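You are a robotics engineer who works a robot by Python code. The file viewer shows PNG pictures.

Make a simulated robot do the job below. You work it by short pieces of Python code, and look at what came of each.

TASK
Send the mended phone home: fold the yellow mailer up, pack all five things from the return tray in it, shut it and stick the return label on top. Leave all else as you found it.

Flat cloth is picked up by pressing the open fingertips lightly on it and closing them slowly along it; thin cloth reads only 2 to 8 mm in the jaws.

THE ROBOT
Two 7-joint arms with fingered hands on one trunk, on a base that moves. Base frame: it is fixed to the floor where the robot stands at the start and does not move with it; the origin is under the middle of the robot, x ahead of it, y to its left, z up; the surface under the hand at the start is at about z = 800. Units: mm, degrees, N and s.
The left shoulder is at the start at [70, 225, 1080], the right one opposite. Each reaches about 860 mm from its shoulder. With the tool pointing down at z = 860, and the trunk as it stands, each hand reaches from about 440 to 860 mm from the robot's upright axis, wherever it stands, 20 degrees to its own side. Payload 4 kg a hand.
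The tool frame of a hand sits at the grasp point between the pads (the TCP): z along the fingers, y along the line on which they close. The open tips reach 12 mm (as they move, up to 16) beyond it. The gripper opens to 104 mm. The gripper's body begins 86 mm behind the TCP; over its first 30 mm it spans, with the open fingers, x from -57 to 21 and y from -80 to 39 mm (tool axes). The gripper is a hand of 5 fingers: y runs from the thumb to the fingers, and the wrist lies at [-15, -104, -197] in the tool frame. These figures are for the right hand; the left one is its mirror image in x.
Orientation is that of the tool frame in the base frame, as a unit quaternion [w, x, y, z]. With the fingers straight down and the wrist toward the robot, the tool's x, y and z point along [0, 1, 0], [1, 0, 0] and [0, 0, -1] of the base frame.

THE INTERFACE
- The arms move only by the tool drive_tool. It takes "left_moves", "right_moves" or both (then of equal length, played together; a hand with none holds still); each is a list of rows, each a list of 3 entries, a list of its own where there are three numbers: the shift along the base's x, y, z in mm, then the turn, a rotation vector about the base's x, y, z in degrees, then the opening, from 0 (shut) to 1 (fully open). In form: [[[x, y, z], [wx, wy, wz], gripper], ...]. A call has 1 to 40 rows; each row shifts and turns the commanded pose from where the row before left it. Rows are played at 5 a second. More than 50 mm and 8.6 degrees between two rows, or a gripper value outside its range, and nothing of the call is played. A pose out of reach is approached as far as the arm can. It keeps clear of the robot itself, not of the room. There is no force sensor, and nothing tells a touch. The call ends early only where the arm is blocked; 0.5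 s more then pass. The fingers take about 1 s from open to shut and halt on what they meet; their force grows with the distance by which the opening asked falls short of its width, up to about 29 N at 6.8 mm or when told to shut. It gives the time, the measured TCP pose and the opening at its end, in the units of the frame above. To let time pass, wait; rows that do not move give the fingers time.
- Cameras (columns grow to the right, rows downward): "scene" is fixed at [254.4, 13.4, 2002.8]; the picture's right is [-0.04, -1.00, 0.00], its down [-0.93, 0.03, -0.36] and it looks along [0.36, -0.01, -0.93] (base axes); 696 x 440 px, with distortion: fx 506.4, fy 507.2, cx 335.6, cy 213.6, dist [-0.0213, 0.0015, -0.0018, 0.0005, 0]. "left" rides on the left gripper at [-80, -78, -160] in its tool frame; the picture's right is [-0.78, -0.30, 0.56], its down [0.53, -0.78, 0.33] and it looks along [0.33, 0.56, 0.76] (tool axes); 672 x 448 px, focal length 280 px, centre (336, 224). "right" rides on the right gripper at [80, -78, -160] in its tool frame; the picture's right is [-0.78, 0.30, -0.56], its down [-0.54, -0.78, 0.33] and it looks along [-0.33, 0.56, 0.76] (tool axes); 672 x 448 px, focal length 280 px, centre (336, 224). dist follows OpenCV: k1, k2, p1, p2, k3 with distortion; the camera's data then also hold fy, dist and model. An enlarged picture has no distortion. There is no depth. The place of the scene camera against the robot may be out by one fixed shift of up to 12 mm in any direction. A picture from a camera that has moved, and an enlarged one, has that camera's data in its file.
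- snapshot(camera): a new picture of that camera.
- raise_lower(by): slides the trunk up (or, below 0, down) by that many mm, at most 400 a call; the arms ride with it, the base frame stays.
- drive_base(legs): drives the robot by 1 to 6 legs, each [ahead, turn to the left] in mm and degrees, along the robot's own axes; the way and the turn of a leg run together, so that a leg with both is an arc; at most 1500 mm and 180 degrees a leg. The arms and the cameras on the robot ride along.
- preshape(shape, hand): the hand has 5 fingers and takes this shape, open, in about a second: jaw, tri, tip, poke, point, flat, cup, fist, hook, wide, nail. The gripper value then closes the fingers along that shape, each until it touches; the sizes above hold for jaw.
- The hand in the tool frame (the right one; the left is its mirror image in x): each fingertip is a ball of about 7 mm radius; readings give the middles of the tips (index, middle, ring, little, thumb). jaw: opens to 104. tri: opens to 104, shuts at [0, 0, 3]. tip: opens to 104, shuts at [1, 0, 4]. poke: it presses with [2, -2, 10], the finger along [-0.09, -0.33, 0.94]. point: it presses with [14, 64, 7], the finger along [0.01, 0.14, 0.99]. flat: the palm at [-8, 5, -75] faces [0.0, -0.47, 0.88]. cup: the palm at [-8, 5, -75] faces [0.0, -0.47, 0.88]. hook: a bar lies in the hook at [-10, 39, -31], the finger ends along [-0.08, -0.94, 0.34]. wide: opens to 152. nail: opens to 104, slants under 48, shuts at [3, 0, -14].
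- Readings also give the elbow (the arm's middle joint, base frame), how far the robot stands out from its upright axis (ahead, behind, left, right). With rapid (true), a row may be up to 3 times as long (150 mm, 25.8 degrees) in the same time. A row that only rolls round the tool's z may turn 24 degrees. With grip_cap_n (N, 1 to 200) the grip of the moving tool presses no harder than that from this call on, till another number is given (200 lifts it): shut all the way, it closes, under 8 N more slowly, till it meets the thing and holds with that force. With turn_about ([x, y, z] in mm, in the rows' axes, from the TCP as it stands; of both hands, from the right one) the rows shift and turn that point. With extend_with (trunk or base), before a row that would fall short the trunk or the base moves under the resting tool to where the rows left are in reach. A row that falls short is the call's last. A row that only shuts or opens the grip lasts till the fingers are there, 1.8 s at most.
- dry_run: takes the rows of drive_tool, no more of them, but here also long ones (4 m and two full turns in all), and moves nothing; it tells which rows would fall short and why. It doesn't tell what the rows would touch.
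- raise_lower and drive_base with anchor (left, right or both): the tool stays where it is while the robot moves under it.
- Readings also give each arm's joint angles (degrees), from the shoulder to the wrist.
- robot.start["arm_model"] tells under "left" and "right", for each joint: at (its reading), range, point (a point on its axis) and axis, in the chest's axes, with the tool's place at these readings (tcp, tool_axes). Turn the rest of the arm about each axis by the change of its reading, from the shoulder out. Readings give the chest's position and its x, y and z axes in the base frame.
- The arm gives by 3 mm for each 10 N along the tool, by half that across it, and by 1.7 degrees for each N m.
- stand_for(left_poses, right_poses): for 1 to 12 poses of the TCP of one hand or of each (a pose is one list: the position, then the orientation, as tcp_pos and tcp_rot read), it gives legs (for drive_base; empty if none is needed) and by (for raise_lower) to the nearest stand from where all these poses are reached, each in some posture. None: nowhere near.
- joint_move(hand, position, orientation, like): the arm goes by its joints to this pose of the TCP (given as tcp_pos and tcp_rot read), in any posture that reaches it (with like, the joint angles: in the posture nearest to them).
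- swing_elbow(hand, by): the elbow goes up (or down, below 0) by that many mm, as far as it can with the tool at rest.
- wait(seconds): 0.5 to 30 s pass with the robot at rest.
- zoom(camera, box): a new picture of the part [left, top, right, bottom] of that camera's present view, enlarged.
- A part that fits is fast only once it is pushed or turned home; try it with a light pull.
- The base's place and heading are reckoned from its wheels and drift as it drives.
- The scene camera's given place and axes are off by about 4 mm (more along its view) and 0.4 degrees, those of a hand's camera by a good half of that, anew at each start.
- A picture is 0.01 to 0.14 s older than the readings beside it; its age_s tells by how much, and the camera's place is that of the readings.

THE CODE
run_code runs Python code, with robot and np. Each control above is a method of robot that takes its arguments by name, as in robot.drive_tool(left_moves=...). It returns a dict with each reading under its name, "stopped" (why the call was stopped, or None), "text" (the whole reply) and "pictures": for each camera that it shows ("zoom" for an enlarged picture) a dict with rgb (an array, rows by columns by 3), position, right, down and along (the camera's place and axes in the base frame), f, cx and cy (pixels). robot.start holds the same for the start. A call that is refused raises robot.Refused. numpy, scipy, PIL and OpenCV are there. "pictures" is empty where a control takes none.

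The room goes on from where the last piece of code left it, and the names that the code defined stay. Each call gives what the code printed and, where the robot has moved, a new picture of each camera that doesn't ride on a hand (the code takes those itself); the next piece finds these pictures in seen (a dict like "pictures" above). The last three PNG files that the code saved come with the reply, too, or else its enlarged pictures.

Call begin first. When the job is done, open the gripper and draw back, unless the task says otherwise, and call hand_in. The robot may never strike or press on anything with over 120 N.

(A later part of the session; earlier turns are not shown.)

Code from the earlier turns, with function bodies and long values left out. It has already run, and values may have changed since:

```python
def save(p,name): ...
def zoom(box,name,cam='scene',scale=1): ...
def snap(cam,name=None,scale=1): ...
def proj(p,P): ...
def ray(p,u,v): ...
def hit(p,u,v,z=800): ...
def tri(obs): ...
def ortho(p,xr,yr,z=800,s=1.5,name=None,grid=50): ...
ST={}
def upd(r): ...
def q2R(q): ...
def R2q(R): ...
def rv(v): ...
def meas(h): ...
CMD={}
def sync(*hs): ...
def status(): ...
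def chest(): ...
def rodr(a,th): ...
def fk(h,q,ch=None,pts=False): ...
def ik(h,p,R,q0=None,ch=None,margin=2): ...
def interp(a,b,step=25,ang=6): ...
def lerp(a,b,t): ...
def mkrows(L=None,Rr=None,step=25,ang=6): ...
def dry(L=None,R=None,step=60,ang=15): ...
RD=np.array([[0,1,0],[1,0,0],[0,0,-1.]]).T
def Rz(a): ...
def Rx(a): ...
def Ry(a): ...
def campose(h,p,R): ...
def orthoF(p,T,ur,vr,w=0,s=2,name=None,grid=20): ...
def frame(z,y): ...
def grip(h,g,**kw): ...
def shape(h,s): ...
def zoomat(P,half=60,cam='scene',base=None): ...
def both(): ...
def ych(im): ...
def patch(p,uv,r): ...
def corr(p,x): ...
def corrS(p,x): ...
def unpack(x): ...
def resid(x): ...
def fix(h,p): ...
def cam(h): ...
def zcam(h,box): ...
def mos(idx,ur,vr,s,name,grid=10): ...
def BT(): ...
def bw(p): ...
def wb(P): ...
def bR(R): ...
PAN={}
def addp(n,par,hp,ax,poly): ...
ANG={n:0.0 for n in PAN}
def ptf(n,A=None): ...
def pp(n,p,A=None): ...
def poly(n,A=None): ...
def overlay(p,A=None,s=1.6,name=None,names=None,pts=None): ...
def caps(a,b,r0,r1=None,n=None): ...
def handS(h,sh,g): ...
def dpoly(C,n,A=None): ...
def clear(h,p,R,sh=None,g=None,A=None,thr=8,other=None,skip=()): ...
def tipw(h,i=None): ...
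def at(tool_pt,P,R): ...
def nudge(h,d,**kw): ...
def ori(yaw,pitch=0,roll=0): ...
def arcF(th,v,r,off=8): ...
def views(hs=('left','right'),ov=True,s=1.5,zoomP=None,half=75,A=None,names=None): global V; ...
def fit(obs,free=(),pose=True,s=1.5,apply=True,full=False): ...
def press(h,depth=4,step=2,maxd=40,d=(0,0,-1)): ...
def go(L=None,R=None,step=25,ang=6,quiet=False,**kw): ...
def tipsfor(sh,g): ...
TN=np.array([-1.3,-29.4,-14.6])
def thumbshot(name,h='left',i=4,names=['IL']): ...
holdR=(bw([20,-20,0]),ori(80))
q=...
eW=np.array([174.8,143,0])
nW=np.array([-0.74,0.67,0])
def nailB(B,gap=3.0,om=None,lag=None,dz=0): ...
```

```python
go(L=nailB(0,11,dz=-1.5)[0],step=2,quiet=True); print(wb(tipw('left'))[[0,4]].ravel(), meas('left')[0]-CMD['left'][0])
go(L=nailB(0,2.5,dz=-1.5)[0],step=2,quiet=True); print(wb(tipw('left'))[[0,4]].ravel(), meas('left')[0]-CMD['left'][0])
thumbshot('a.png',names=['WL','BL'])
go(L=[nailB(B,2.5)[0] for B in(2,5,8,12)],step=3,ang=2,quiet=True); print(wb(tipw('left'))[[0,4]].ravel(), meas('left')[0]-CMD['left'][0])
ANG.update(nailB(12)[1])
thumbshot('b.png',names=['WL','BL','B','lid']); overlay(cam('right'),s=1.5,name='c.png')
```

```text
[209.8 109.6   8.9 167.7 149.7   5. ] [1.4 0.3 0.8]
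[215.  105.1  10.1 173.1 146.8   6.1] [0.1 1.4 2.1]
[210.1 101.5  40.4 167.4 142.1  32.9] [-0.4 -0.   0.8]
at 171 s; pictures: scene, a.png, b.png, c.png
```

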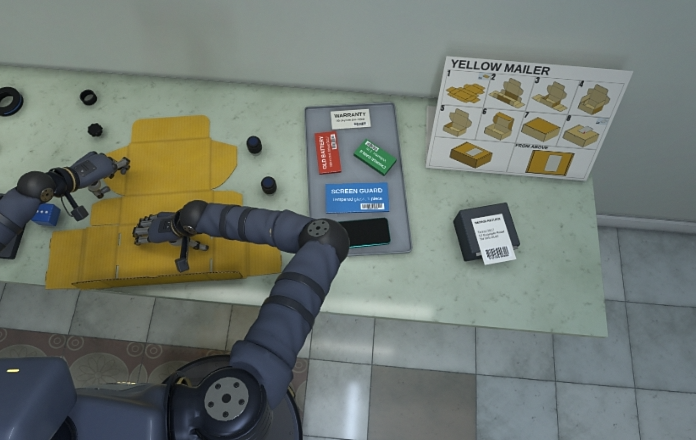

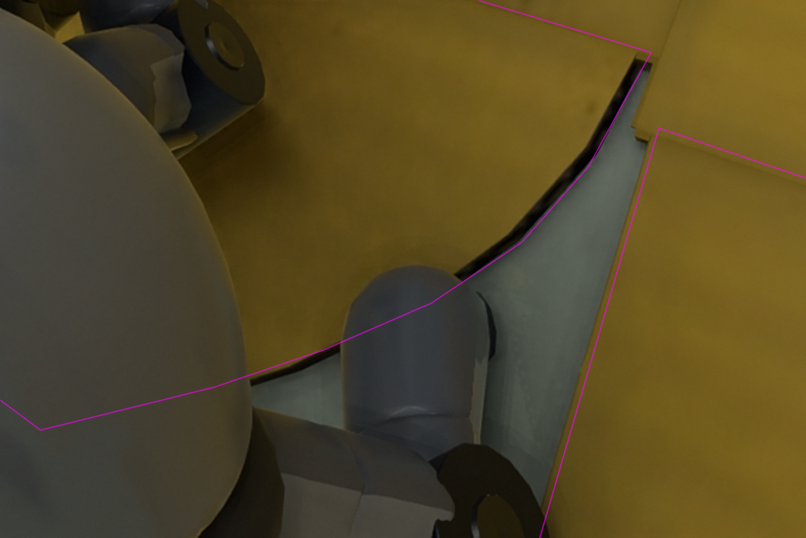

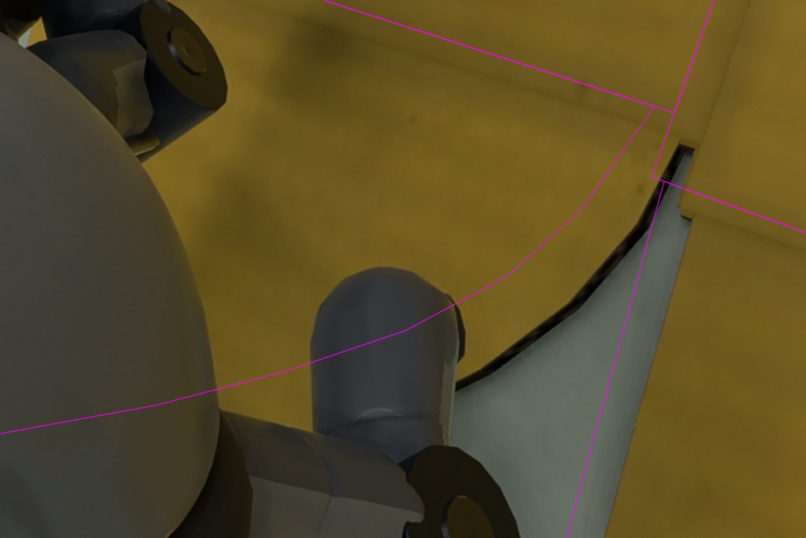

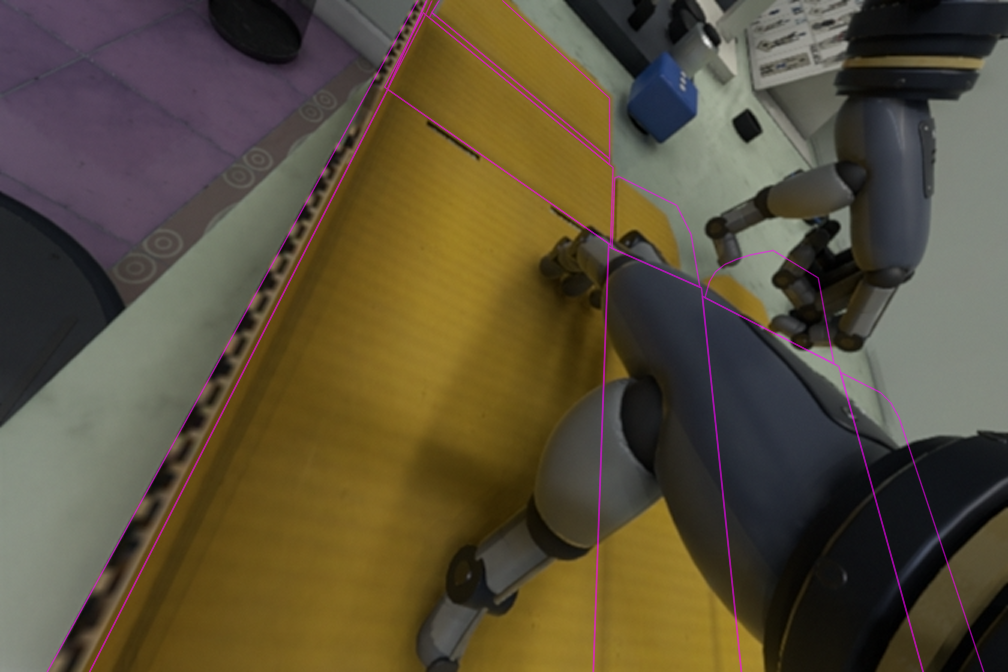

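```python
ANG.update(B=0,WL=0,lid=0)
eW=np.array([181.5,147.8,0]); nW=np.array([-0.66,0.75,0])
def nailB(B,gap=3.0,om=None,lag=None,dz=0):
    om=np.interp(B,[0,5,18,75],[0,11,20,27]) if om is None else om
    A=dict(ANG,B=B,WL=om,lid=-4*np.cos(np.radians(B))*min(B/5,1))
    c=pp('WL',eW+nW*gap+[0,0,5.0+dz],A)
    lag=np.interp(B,[0,10,30,75],[0,6,11,13]) if lag is None else lag
    R=bR(Ry(-(B-lag))@Rz(-52)@Ry(-5.5)@RD)
    return at(TN,c,R),A
def tinfo(): print(wb(tipw('left'))[[0,4]].ravel(), meas('left')[0]-CMD['left'][0],ST['left_fingertips'][4])
go(L=[nailB(0,12,dz=20)[0]],step=10,quiet=True)
go(L=nailB(0,12,dz=-2.5)[0],step=4,quiet=True); tinfo()
go(L=nailB(0,0.5,dz=-2.5)[0],step=2,quiet=True); tinfo()
thumbshot('a.png',names=['WL','BL'])
go(L=nailB(0,0.5,om=6)[0],step=2,quiet=True); tinfo()
thumbshot('b.png',names=['WL','BL'])
go(L=nailB(4,0.5,om=10)[0],step=2,quiet=True); tinfo()
thumbshot('c.png',names=['WL','BL'])
```

```text
[210.9 112.1   9.6 173.  157.7   5.4] [0.9 1.1 2. ] [-2.6, -30.1, -15.5]
[217.1 105.2   9.4 180.  151.7   5.2] [-0.6  2.8  1.9] [-1.1, -30.3, -15.4]
[217.6 104.5  12.3 180.7 151.2   8. ] [-0.1  2.9 -1.7] [-1.1, -30.3, -15.4]
[217.6 101.4  21.9 181.4 146.9  16.9] [ 0.4  0.5 -1.4] [-1.3, -29.1, -15.3]
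at 178 s; pictures: scene, a.png, b.png, c.png
```

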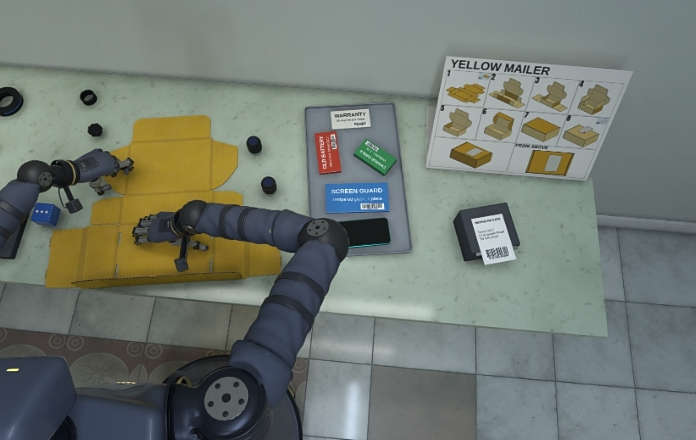

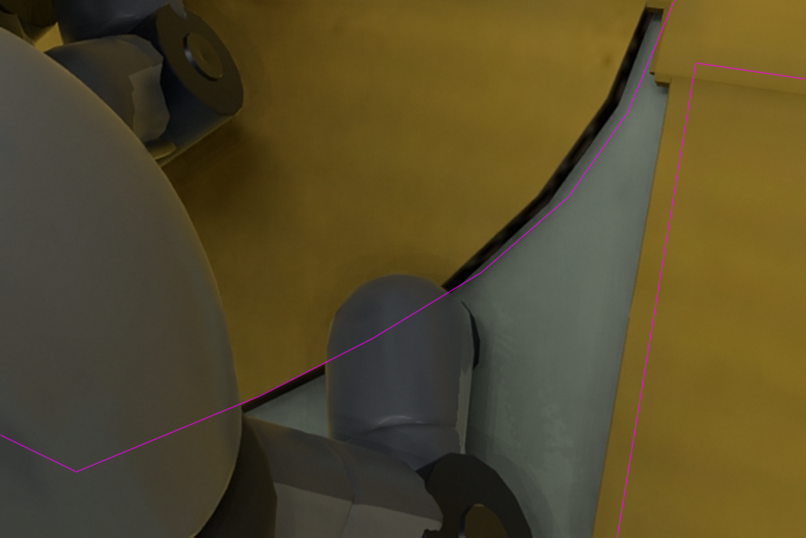

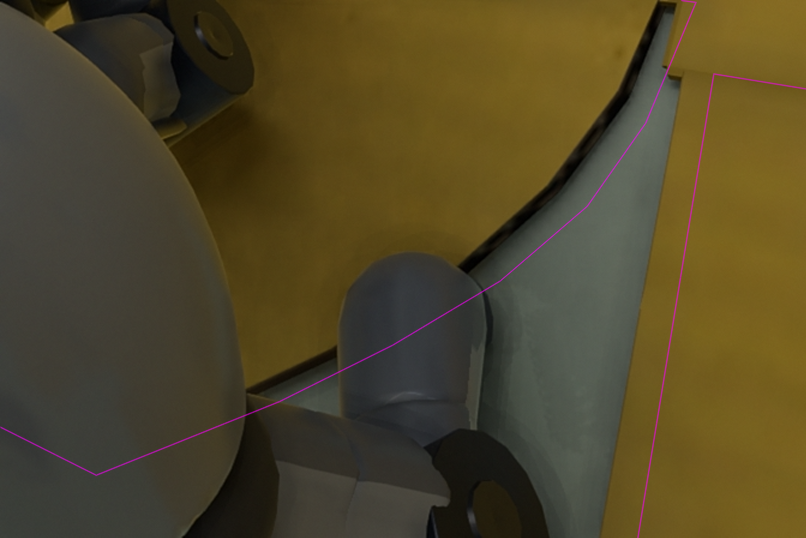

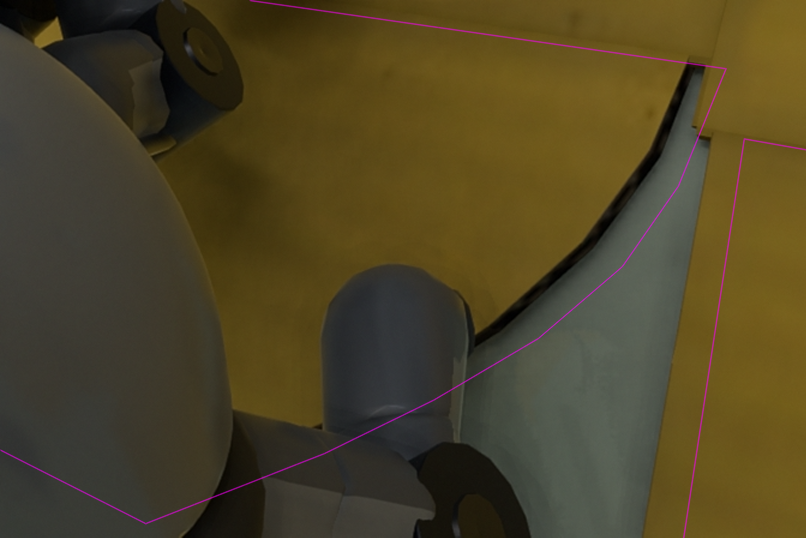

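```python
go(L=[(CMD['left'][0]+[-5,10,60],CMD['left'][1]),(bw([0,170,150]),ori(-20,0))],R=[(CMD['right'][0]+[0,0,40],CMD['right'][1]),(bw([60,-120,130]),ori(70))],quiet=True)
shape('left','jaw'); shape('right','poke')
PAN['base']=(None,np.array([79.3,0,0.]),np.array([0,1,0.]),PAN['base'][3])
v=views(half=85)
```

```text
at 185 s; pictures: scene, left.png, right.png, scene.png
```

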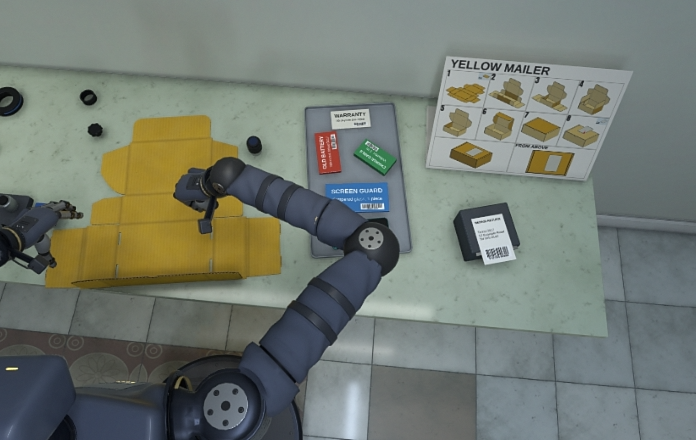

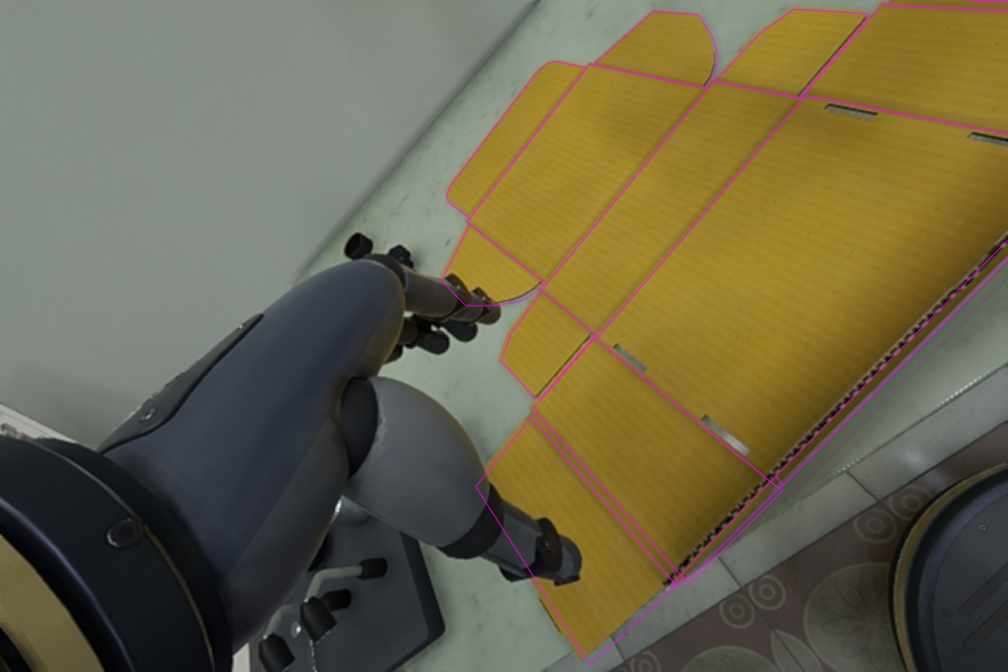

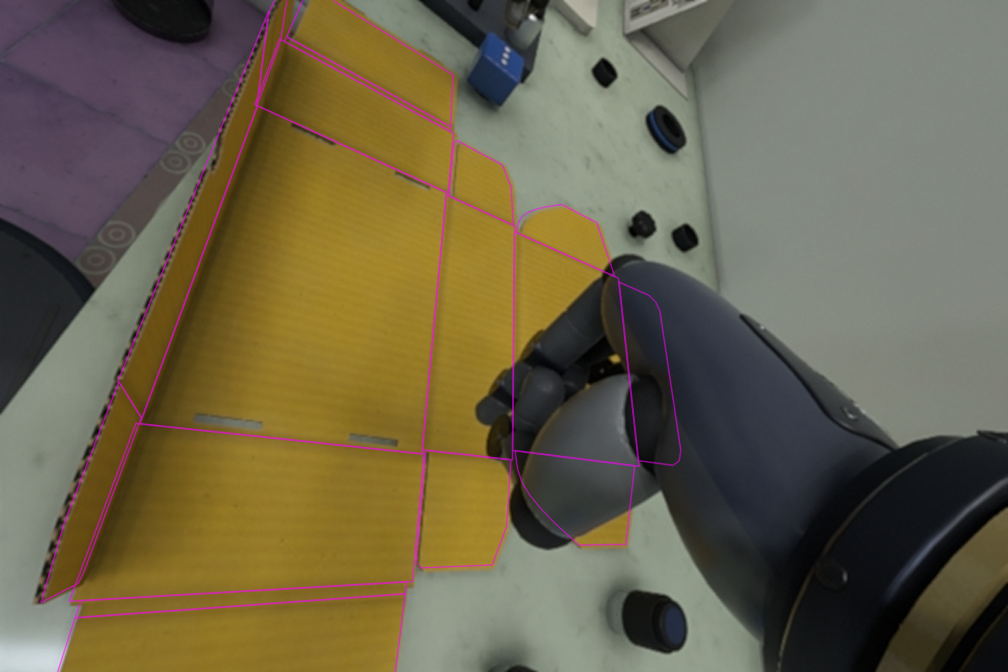

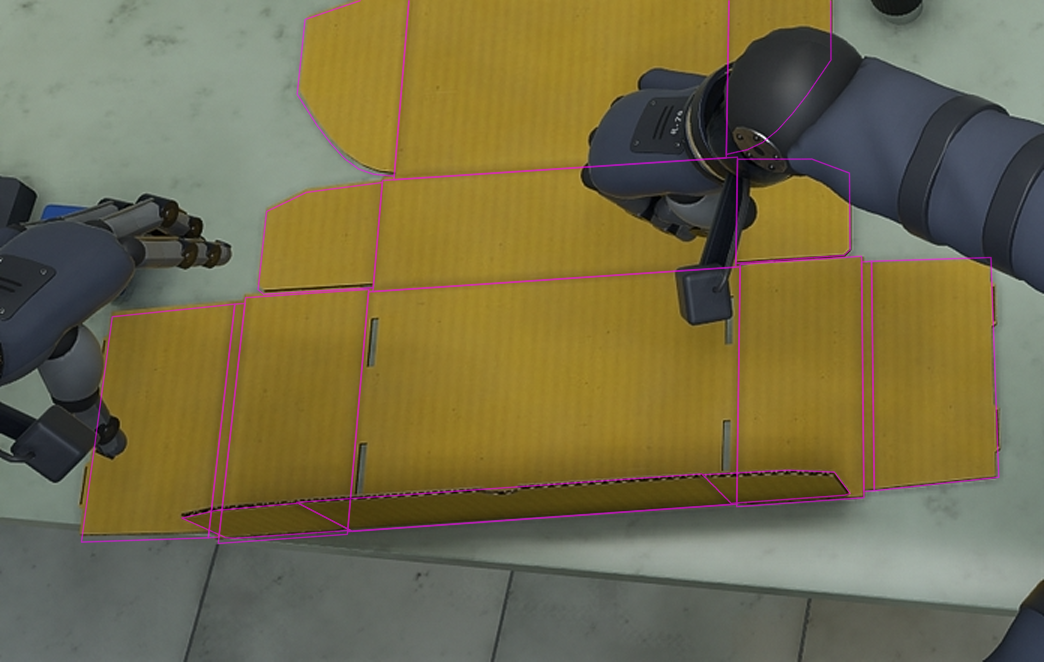

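```python
fit([('scene','base',(58.5,114),(375,319)),('scene','base',(26,114),(370,366)),('scene','base',(-26,-114),(726,421)),('scene','IL',(-74,284),(83,534)),('scene','IR',(74,-284),(991,258)),('left','base',(58.5,114),(616,347)),('left','base',(-58.5,114),(746,451)),('right','base',(-58.5,-114),(195,418)),('right','base',(58.5,-114),(397,442))])
def armclear(h,q,A=None,ch=None):
    p,R,P=fk(h,q,ch,pts=True); C=np.linspace(P[3],P[5],12); return min((dpoly(C,n,A)-48).min() for n in PAN),P[3]
def minclear(h,p,R,sh,g,A,names):
    S,lab=handS(h,sh,g); C=p+S[:,:3]@R.T
    return min((dpoly(C,n,A)-S[:,3]).min() for n in names)
PK={'left':np.array([-1.8,2,4.]),'right':np.array([1.8,2,4.])}
A65=dict(ANG,base=65,B=65)
c,C=chest()
for yaw in(80,95,110):
  for lean in(10,20,30):
    for pit in (0,):
        R=bR(Ry(lean)@Rz(yaw)@Ry(-pit)@RD); w=at(PK['right'],bw([113,-60,8]),R)
        out=[]
        for dz,dx in((0,0),(-100,0),(-60,50)):
            ch=(c+[dx,0,dz],C); q,e=ik('right',*w,ch=ch); out.append((round(e),round(q[3]),round(armclear('right',q,A65,ch)[0])))
        print(yaw,lean,round(minclear('right',*w,'poke',1,A65,['base','F','FR','SR','IR'])),out)
```

```text
box [634.8 415.5 802.8] 1.39 shift [ 1.9  0.5 -0.4] {} res [1.4, 1.0, 0.5, 1.6, 0.7, 1.4, 1.8, 1.3, 0.9]
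80 10 -5 [(0, 64, 13), (0, 73, 8), (0, 85, 17)]
80 20 4 [(0, 50, 18), (0, 61, 12), (0, 75, 27)]
80 30 22 [(0, 26, 11), (0, 45, 5), (0, 63, 30)]
95 10 -5 [(0, 53, 17), (0, 63, 11), (0, 77, 24)]
95 20 7 [(0, 32, 13), (0, 49, 6), (0, 65, 28)]
95 30 27 [(13, 7, 5), (0, 26, -14), (0, 51, 23)]
110 10 -3 [(0, 38, 15), (0, 52, 6), (0, 68, 26)]
110 20 26 [(8, 7, 8), (0, 32, -9), (0, 54, 21)]
110 30 27 [(31, 7, 4), (12, 7, -23), (0, 36, 4)]
at 185 s; pictures: none, as the robot has not moved
```

```python
Rhold=bR(Ry(22)@Rz(85)@RD); wh=at(PK['right'],bw([115,-50,8]),Rhold)
def liftB(phi,g=0.0,r=56):
    A=dict(ANG,base=phi,B=phi); c=pp('F',[-79.3-r,45,0],A)
    return (c,bR(Ry(phi*0.75)@RD),g),A
q=None
for phi in(0,15,30,45,62):
    w,A=liftB(phi); q,e=ik('left',*w[:2],q0=q)
    print(phi,w[0],q,round(e,1),clear('left',*w[:2],sh='tri',g=0.02,A=A,other=wh,thr=6),clear('right',*wh,A=A,thr=12))
w=liftB(0)[0]
r=dry(L=[(w[0]+[0,0,70],w[1])]+[liftB(p)[0][:2] for p in(0,15,30,45,62)],R=[(wh[0]+[0,0,70],wh[1]),wh])
```

```text
0 [553.8 458.6 858.8] [  38.8   30.1  -75.   133.4    9.7 -103.4   78. ] 0.0 ['F:idist 2', 'F:itip -1', 'F:lcurl 5', 'F:mdist 3', 'F:mtip -1', 'F:rcurl 1', 'F:thumb 2', 'F:ttip 1'] ['B:idist 5', 'B:itip -0', 'table:idist 7', 'table:itip 2']
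15 [573.7 459.  898.1] [  44.7   26.4  -63.2  128.1   30.9 -109.4   72.7] 0.0 ['F:idist 2', 'F:itip -1', 'F:lcurl 5', 'F:mdist 3', 'F:mtip -1', 'F:rcurl 1', 'F:thumb 2', 'F:ttip 0'] ['B:idist 5', 'B:itip -0', 'table:idist 7', 'table:itip 2']
30 [603.1 459.8 930.9] [  51.8   22.7  -56.4  116.3   47.5 -113.    68. ] 0.0 ['F:idist 2', 'F:itip -1', 'F:lcurl 5', 'F:mdist 3', 'F:mtip -1', 'F:rcurl 1', 'F:thumb 2', 'F:ttip 0'] ['B:idist 5', 'B:itip -0', 'table:idist 7', 'table:itip 2']
45 [640.  460.7 955. ] [  60.9   19.9  -56.5   99.4   61.1 -113.    62.8] 0.0 ['F:idist 2', 'F:itip -0', 'F:lcurl 5', 'F:mdist 3', 'F:mtip -0', 'F:rcurl 1', 'F:thumb 3', 'F:ttip -0'] ['B:idist 5', 'B:itip 0', 'table:idist 7', 'table:itip 2']
62 [687.7 461.8 969.7] [  70.1   13.7  -60.    73.7   71.1 -113.    51.8] 0.0 ['F:idist 1', 'F:itip -0', 'F:lcurl 6', 'F:mdist 2', 'F:mtip -0', 'F:rcurl 2', 'F:thumb 3', 'F:ttip -1'] ['F:cam 12', 'B:idist 5', 'B:itip -0', 'FR:cam 12', 'table:idist 7', 'table:itip 2']
9 every row is in reach
left fingertips at the last pose, as now bent (base frame): [[727.0, 457.0, 925.0], [726.0, 474.0, 924.0], [728.0, 491.0, 927.0], [740.0, 507.0, 941.0], [647.0, 461.0, 1012.0]]
right fingertips at the last pose, as now bent (base frame): [[751.0, 367.0, 811.0], [780.0, 362.0, 853.0], [797.0, 358.0, 855.0], [811.0, 355.0, 857.0], [763.0, 363.0, 853.0]]
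at 187 s; pictures: scene
```

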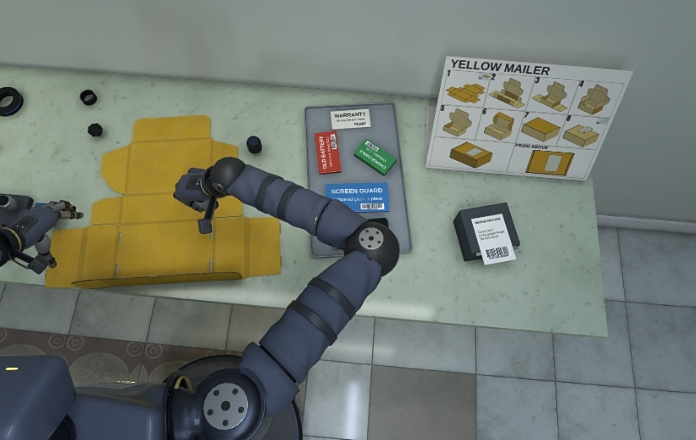

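```python
def liftB(phi,g=0.0,r=55):
    A=dict(ANG,base=phi,B=phi); c=pp('F',[-79.3-r,45,0],A)
    return (c,bR(Ry(phi*0.75)@Rx(-18)@RD),g),A
shape('left','tri'); print(ST['left_fingertips'])
w=liftB(0)[0]
go(L=[(bw([-60,120,150]),w[1],0.5),(w[0]+[0,15,55],w[1],0.4)],R=[(wh[0]+[0,0,90],wh[1]),(wh[0]+[0,0,6],wh[1])])
press('right',4.5); print(ST['right_fingertips'][0],meas('right')[0]-CMD['right'][0])
go(L=(w[0],w[1],0.4),step=10,quiet=True)
grip('left',0,grip_cap_n=15); upd(robot.wait(seconds=0.5)); status(); print(ST['left_fingertips'])
v=views(half=85)
```

```text
[[-8.7, 57.9, 3.0], [8.9, 59.2, 4.0], [25.4, -8.4, -51.4], [35.7, -10.3, -55.8], [0.8, -59.1, 1.1]]
left p [554.6 475.7 912.8] err [0.8 2.1 0. ] rot err [0.  0.1 0.1] w 41.3 tri q [ 38.4  45.4 -64.7 142.8  22.5 -85.3  84.9] elb [ 384.4  844.3 1018. ]
right p [753.2 367.  818.5] err [-0.9  0.8 -1.4] rot err [-0.2 -0.1 -0.1] w 0.1 poke q [ 69.8  12.6 -87.8  39.9 121.2 -72.7 -60.2] elb [ 572.5  126.  1092.2]
t 192.9 stopped None base [182.7, 380.3, 3.2] chest [181.3, 381.9, 1201.3]
pressed 6 err 4.6 tips z [811.8 853.2 854.1 856.4 853.1]
[2.8, -2.6, 2.0] [0.1 2.5 4.6]
left p [555.1 459.6 858.9] err [1.3 1.  1.1] rot err [-0.1 -0.1  0. ] w 0.2 tri q [ 33.4  43.1 -70.3 136.2  12.7 -78.7  85.6] elb [372.9 828.1 994. ]
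right p [753.7 368.8 813.6] err [-0.4  2.6  5.7] rot err [ 0.3 -0.2  0. ] w 0.1 poke q [ 69.2  11.5 -87.2  37.6 121.2 -73.1 -61.7] elb [ 568.8  129.6 1088.1]
t 202.0 stopped None base [182.7, 380.3, 3.2] chest [180.3, 382.0, 1202.0]
[[-8.2, 5.0, 4.5], [9.8, 5.9, 4.5], [25.2, -4.1, -66.2], [37.5, -4.8, -69.5], [0.9, -6.7, 2.2]]
at 202 s; pictures: scene, left.png, right.png, scene.png
```

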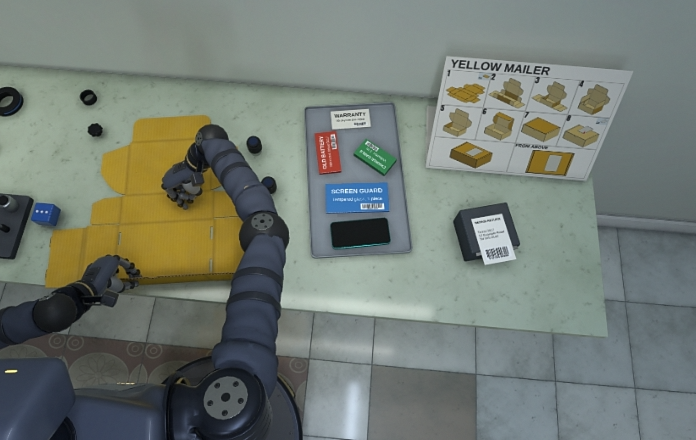

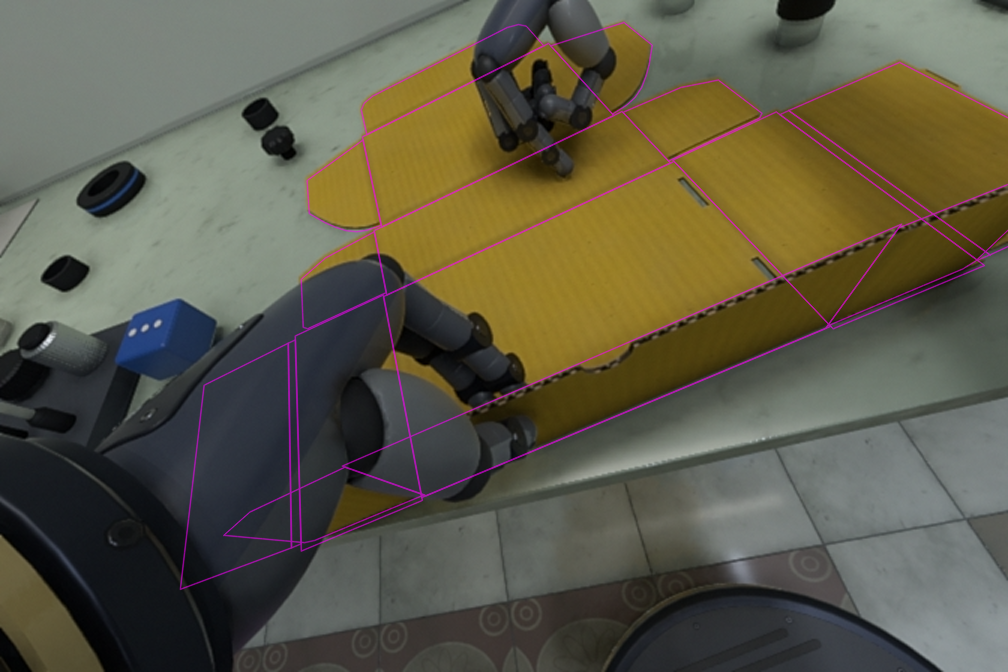

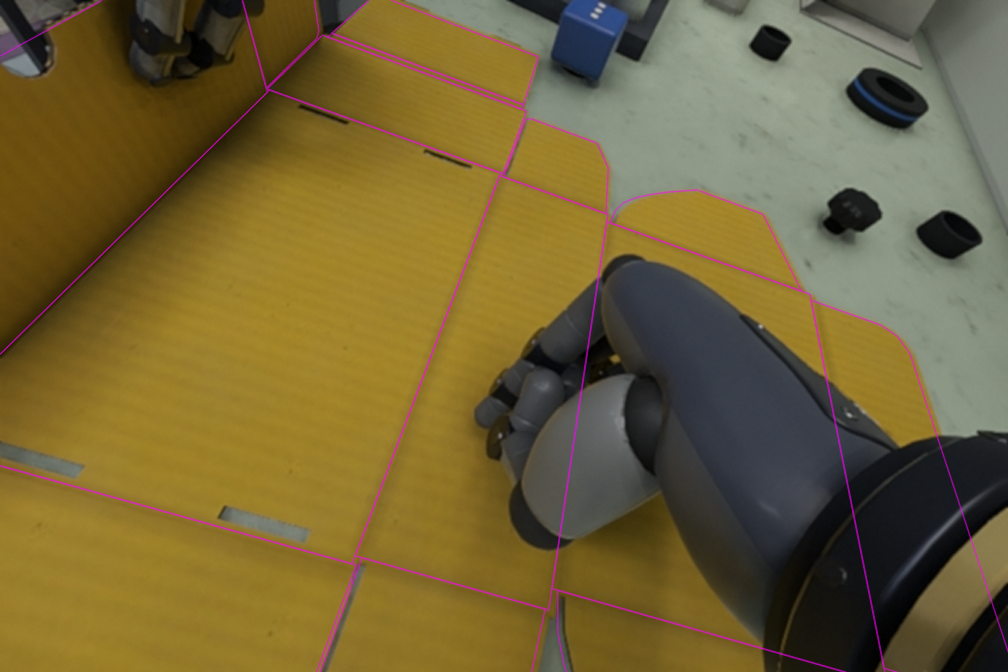

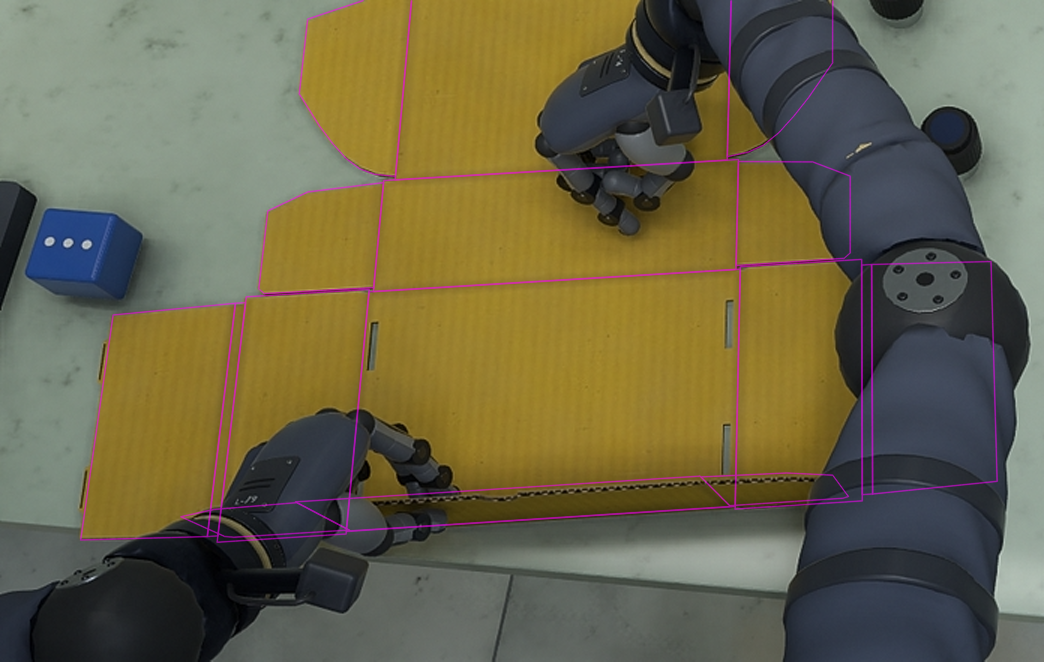

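```python
print([round(armclear('right',ST['right_joint angles'],liftB(p)[1])[0]) for p in(30,45,55,62)])
go(L=[liftB(p)[0] for p in(5,10,15,20,25,30,35)],step=10,ang=4)
ANG.update(liftB(35)[1])
v=views(half=85)
```

```text
[87, 51, 30, 18]
left p [615.5 460.  939.2] err [ 1.4 -0.  -0. ] rot err [-0.   0.2  0.2] w 0.7 tri q [ 53.7  33.7 -56.3 115.7  61.6 -93.9  75.4] elb [ 463.7  792.  1040. ]
right p [755.4 368.  811.2] err [1.3 1.8 3.3] rot err [ 0.2 -0.2 -0. ] w 0.1 poke q [ 69.2  11.5 -87.3  37.7 121.  -73.  -61.6] elb [ 573.5  130.9 1085.2]
t 205.3 stopped None base [182.7, 380.3, 3.2] chest [181.0, 382.1, 1200.1]
at 205 s; pictures: scene, left.png, right.png, scene.png
```

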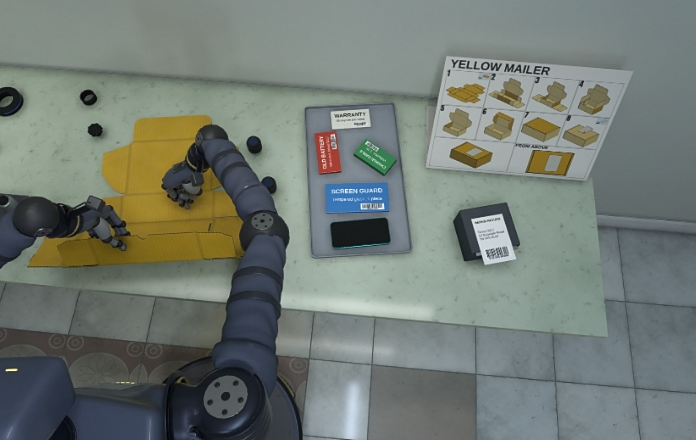

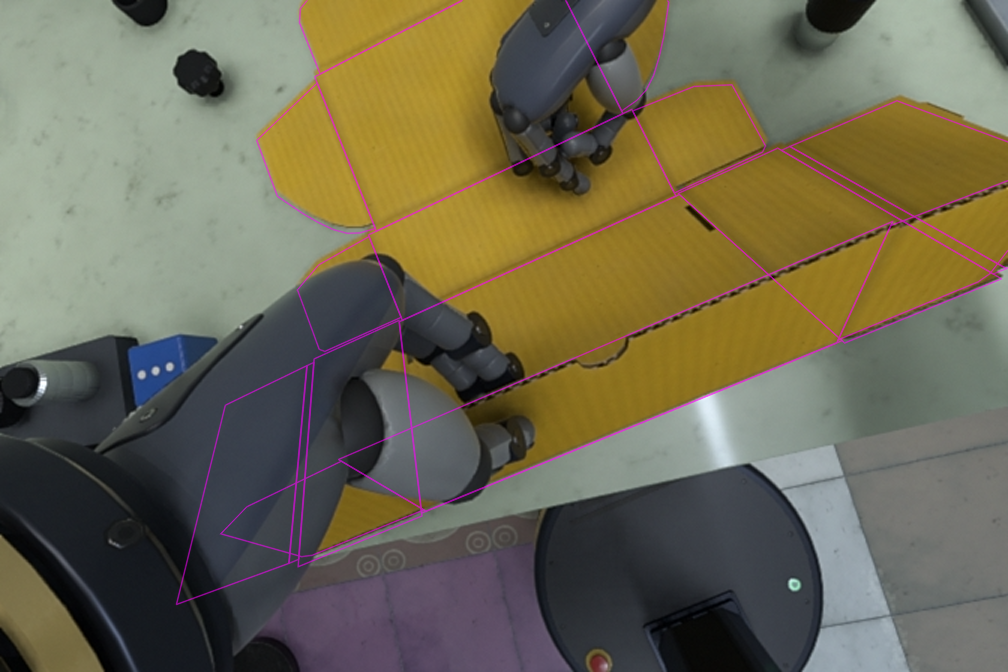

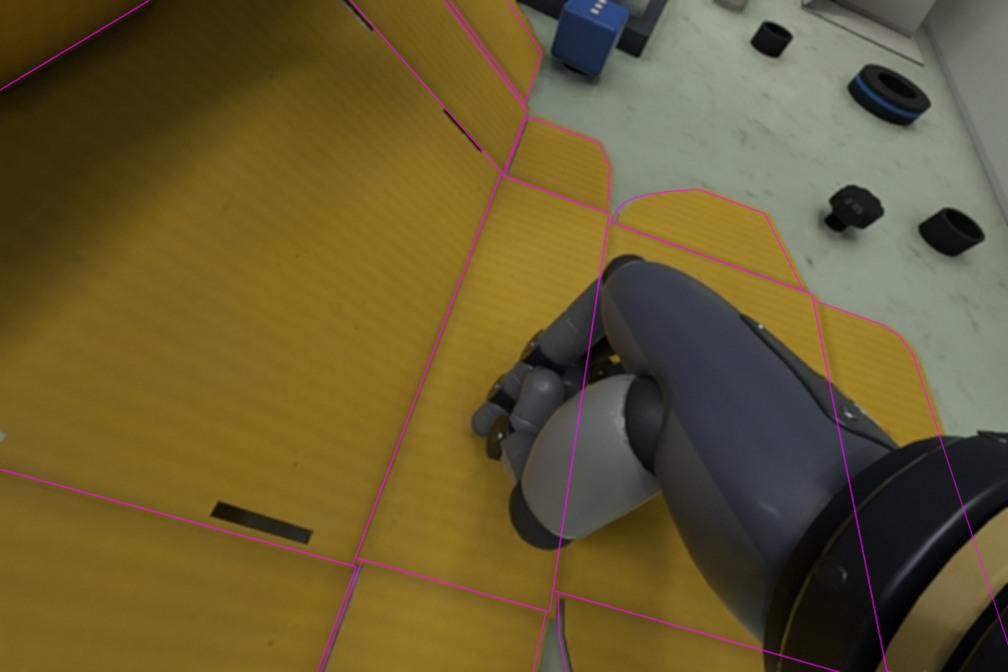

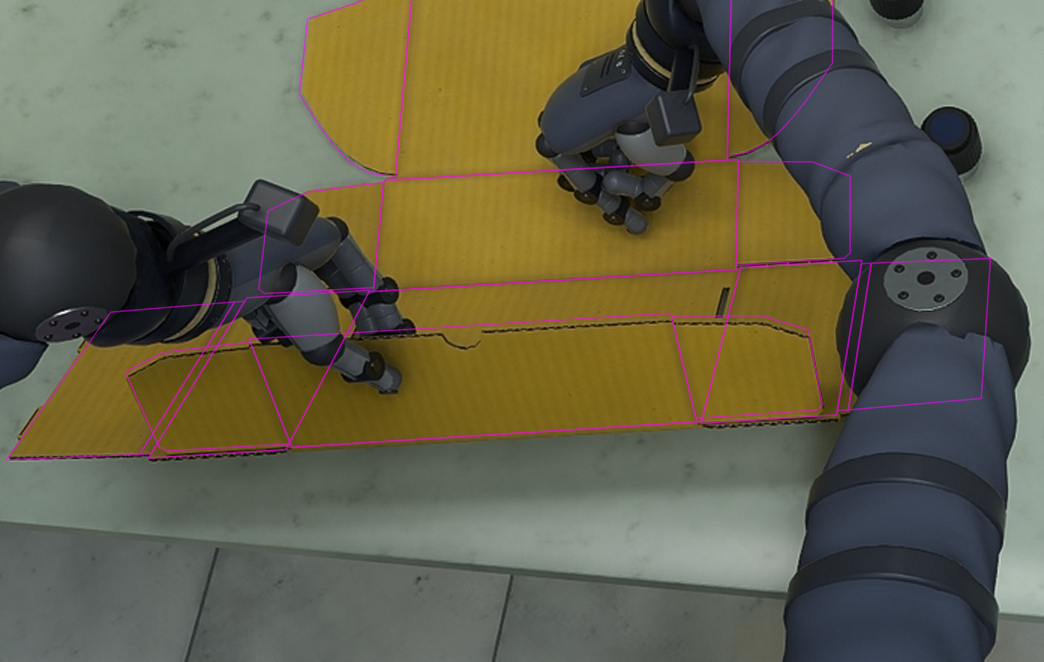

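```python
print(ST['right_fingertips'][0], clear('right',*meas('right'),A=liftB(64)[1],thr=20))
go(L=[liftB(p)[0] for p in(40,45,50,55,60,64)],step=8,ang=4)
ANG.update(liftB(64)[1]); print(ST['right_fingertips'][0])
v=views(half=85)
```

```text
[2.7, -6.0, -0.2] ['F:cam 6', 'B:idist 2', 'B:itip -3', 'B:rcurl 19', 'lid:lcurl 16', 'lid:rcurl 19', 'FR:cam 6', 'table:idist 4', 'table:itip -1', 'table:lcurl 18']
left p [693.8 462.6 968.1] err [ 1.2  0.7 -2. ] rot err [-0.2 -0.3 -0. ] w 0.1 tri q [  66.2   20.9  -56.4   77.3   79.2 -103.2   60.4] elb [ 527.3  728.6 1083.2]
right p [753.6 367.3 810.1] err [-0.5  1.1  2.2] rot err [ 0.2 -0.2 -0. ] w 0.1 poke q [ 69.   11.3 -87.3  37.2 121.  -72.9 -61.9] elb [ 571.   132.2 1087.2]
t 208.1 stopped None base [182.7, 380.3, 3.1] chest [181.0, 382.9, 1201.7]
[3.9, -6.4, 0.2]
at 208 s; pictures: scene, left.png, right.png, scene.png
```

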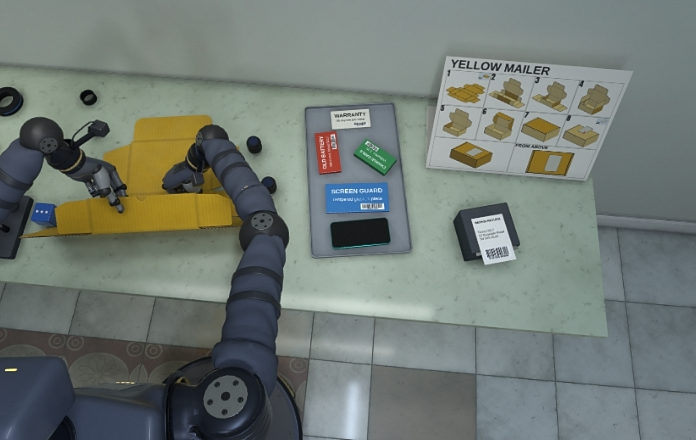

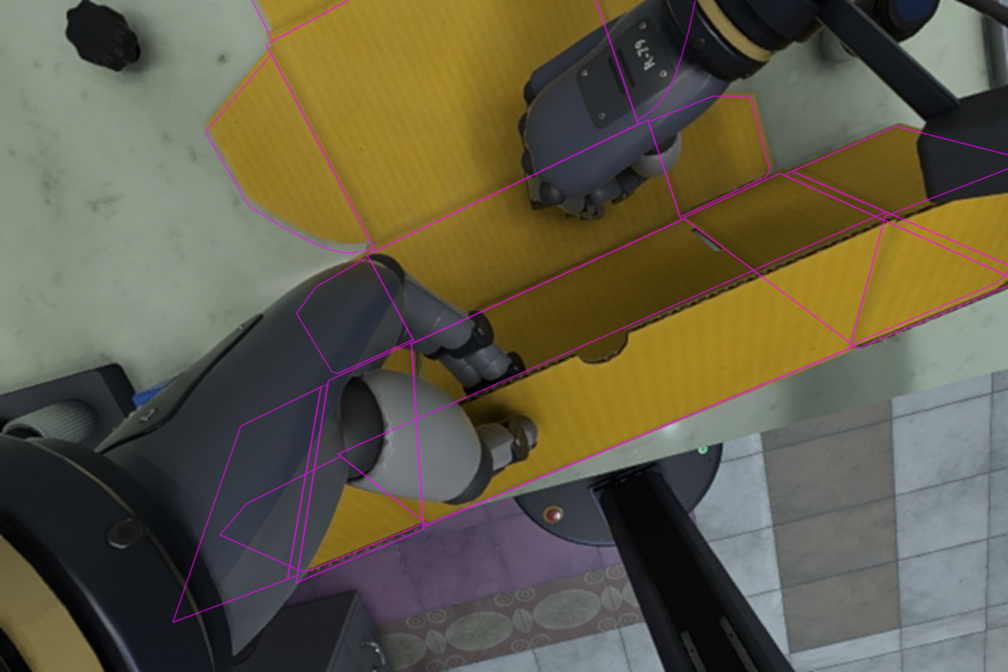

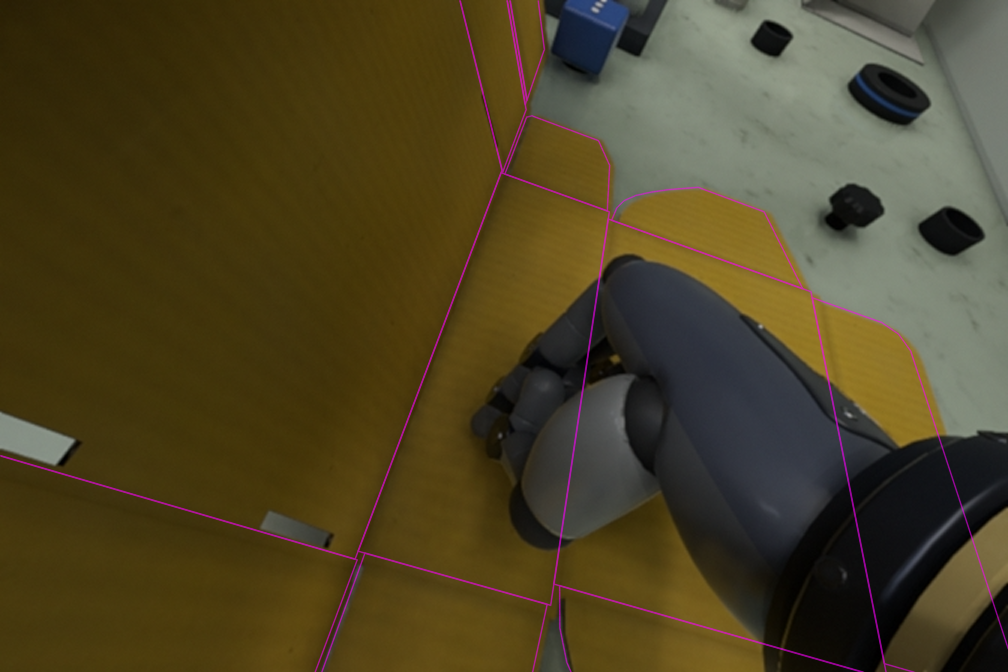

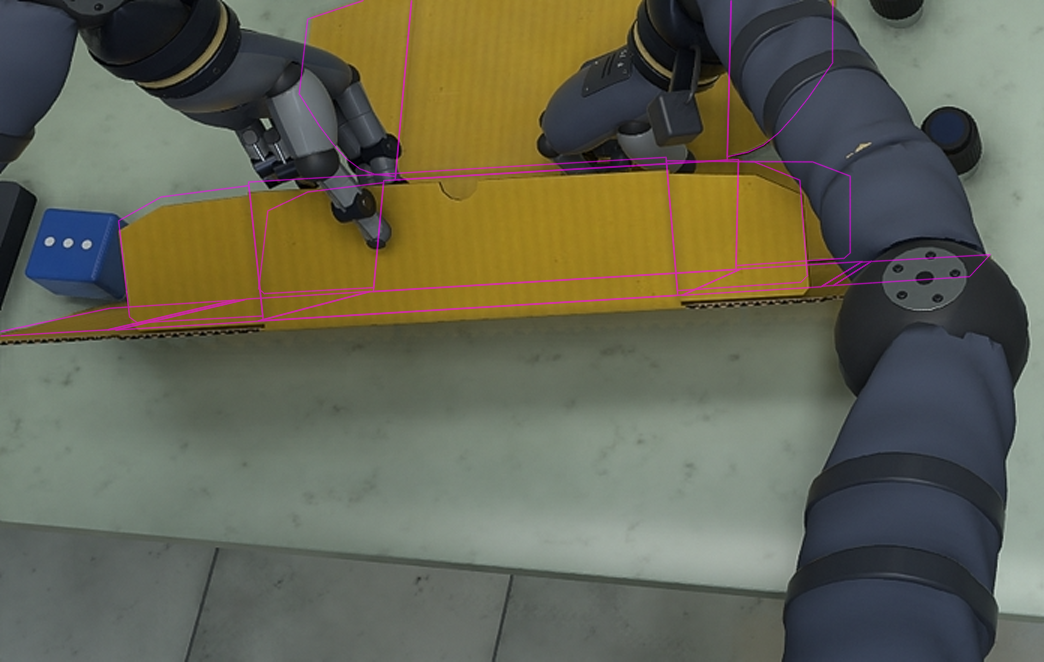

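```python
go(L=[liftB(p)[0] for p in(55,50,45,40,34)],step=12,ang=5,quiet=True)
nudge('right',[0,0,30],quiet=True)
go(R=[(bw([90,-120,130]),ori(75)),(bw([20,-200,170]),ori(60))],quiet=True)
shape('right','wide')
go(L=[liftB(p)[0] for p in(28,22,16,10,5,0)],step=10,ang=4)
ANG.update(base=0,B=30)
v=views(half=95,zoomP=bw([80,0,40]))
```

```text
left p [557.6 458.5 858. ] err [ 3.8 -0.1  0.2] rot err [-0.3 -0.2 -0.1] w 1.6 tri q [ 35.9  43.8 -73.5 135.8  12.2 -77.5  88. ] elb [ 378.8  831.3 1006. ]
right p [658.7 216.6 972.1] err [-1.   0.5 -0.7] rot err [0.  0.  0.3] w 152.0 wide q [ 89.9  66.  -96.6 117.9  92.1 -47.4  -8.8] elb [ 431.3 -123.9 1201.8]
t 217.7 stopped None base [182.7, 380.3, 3.2] chest [180.8, 382.4, 1203.5]
at 218 s; pictures: scene, left.png, right.png, scene.png
```

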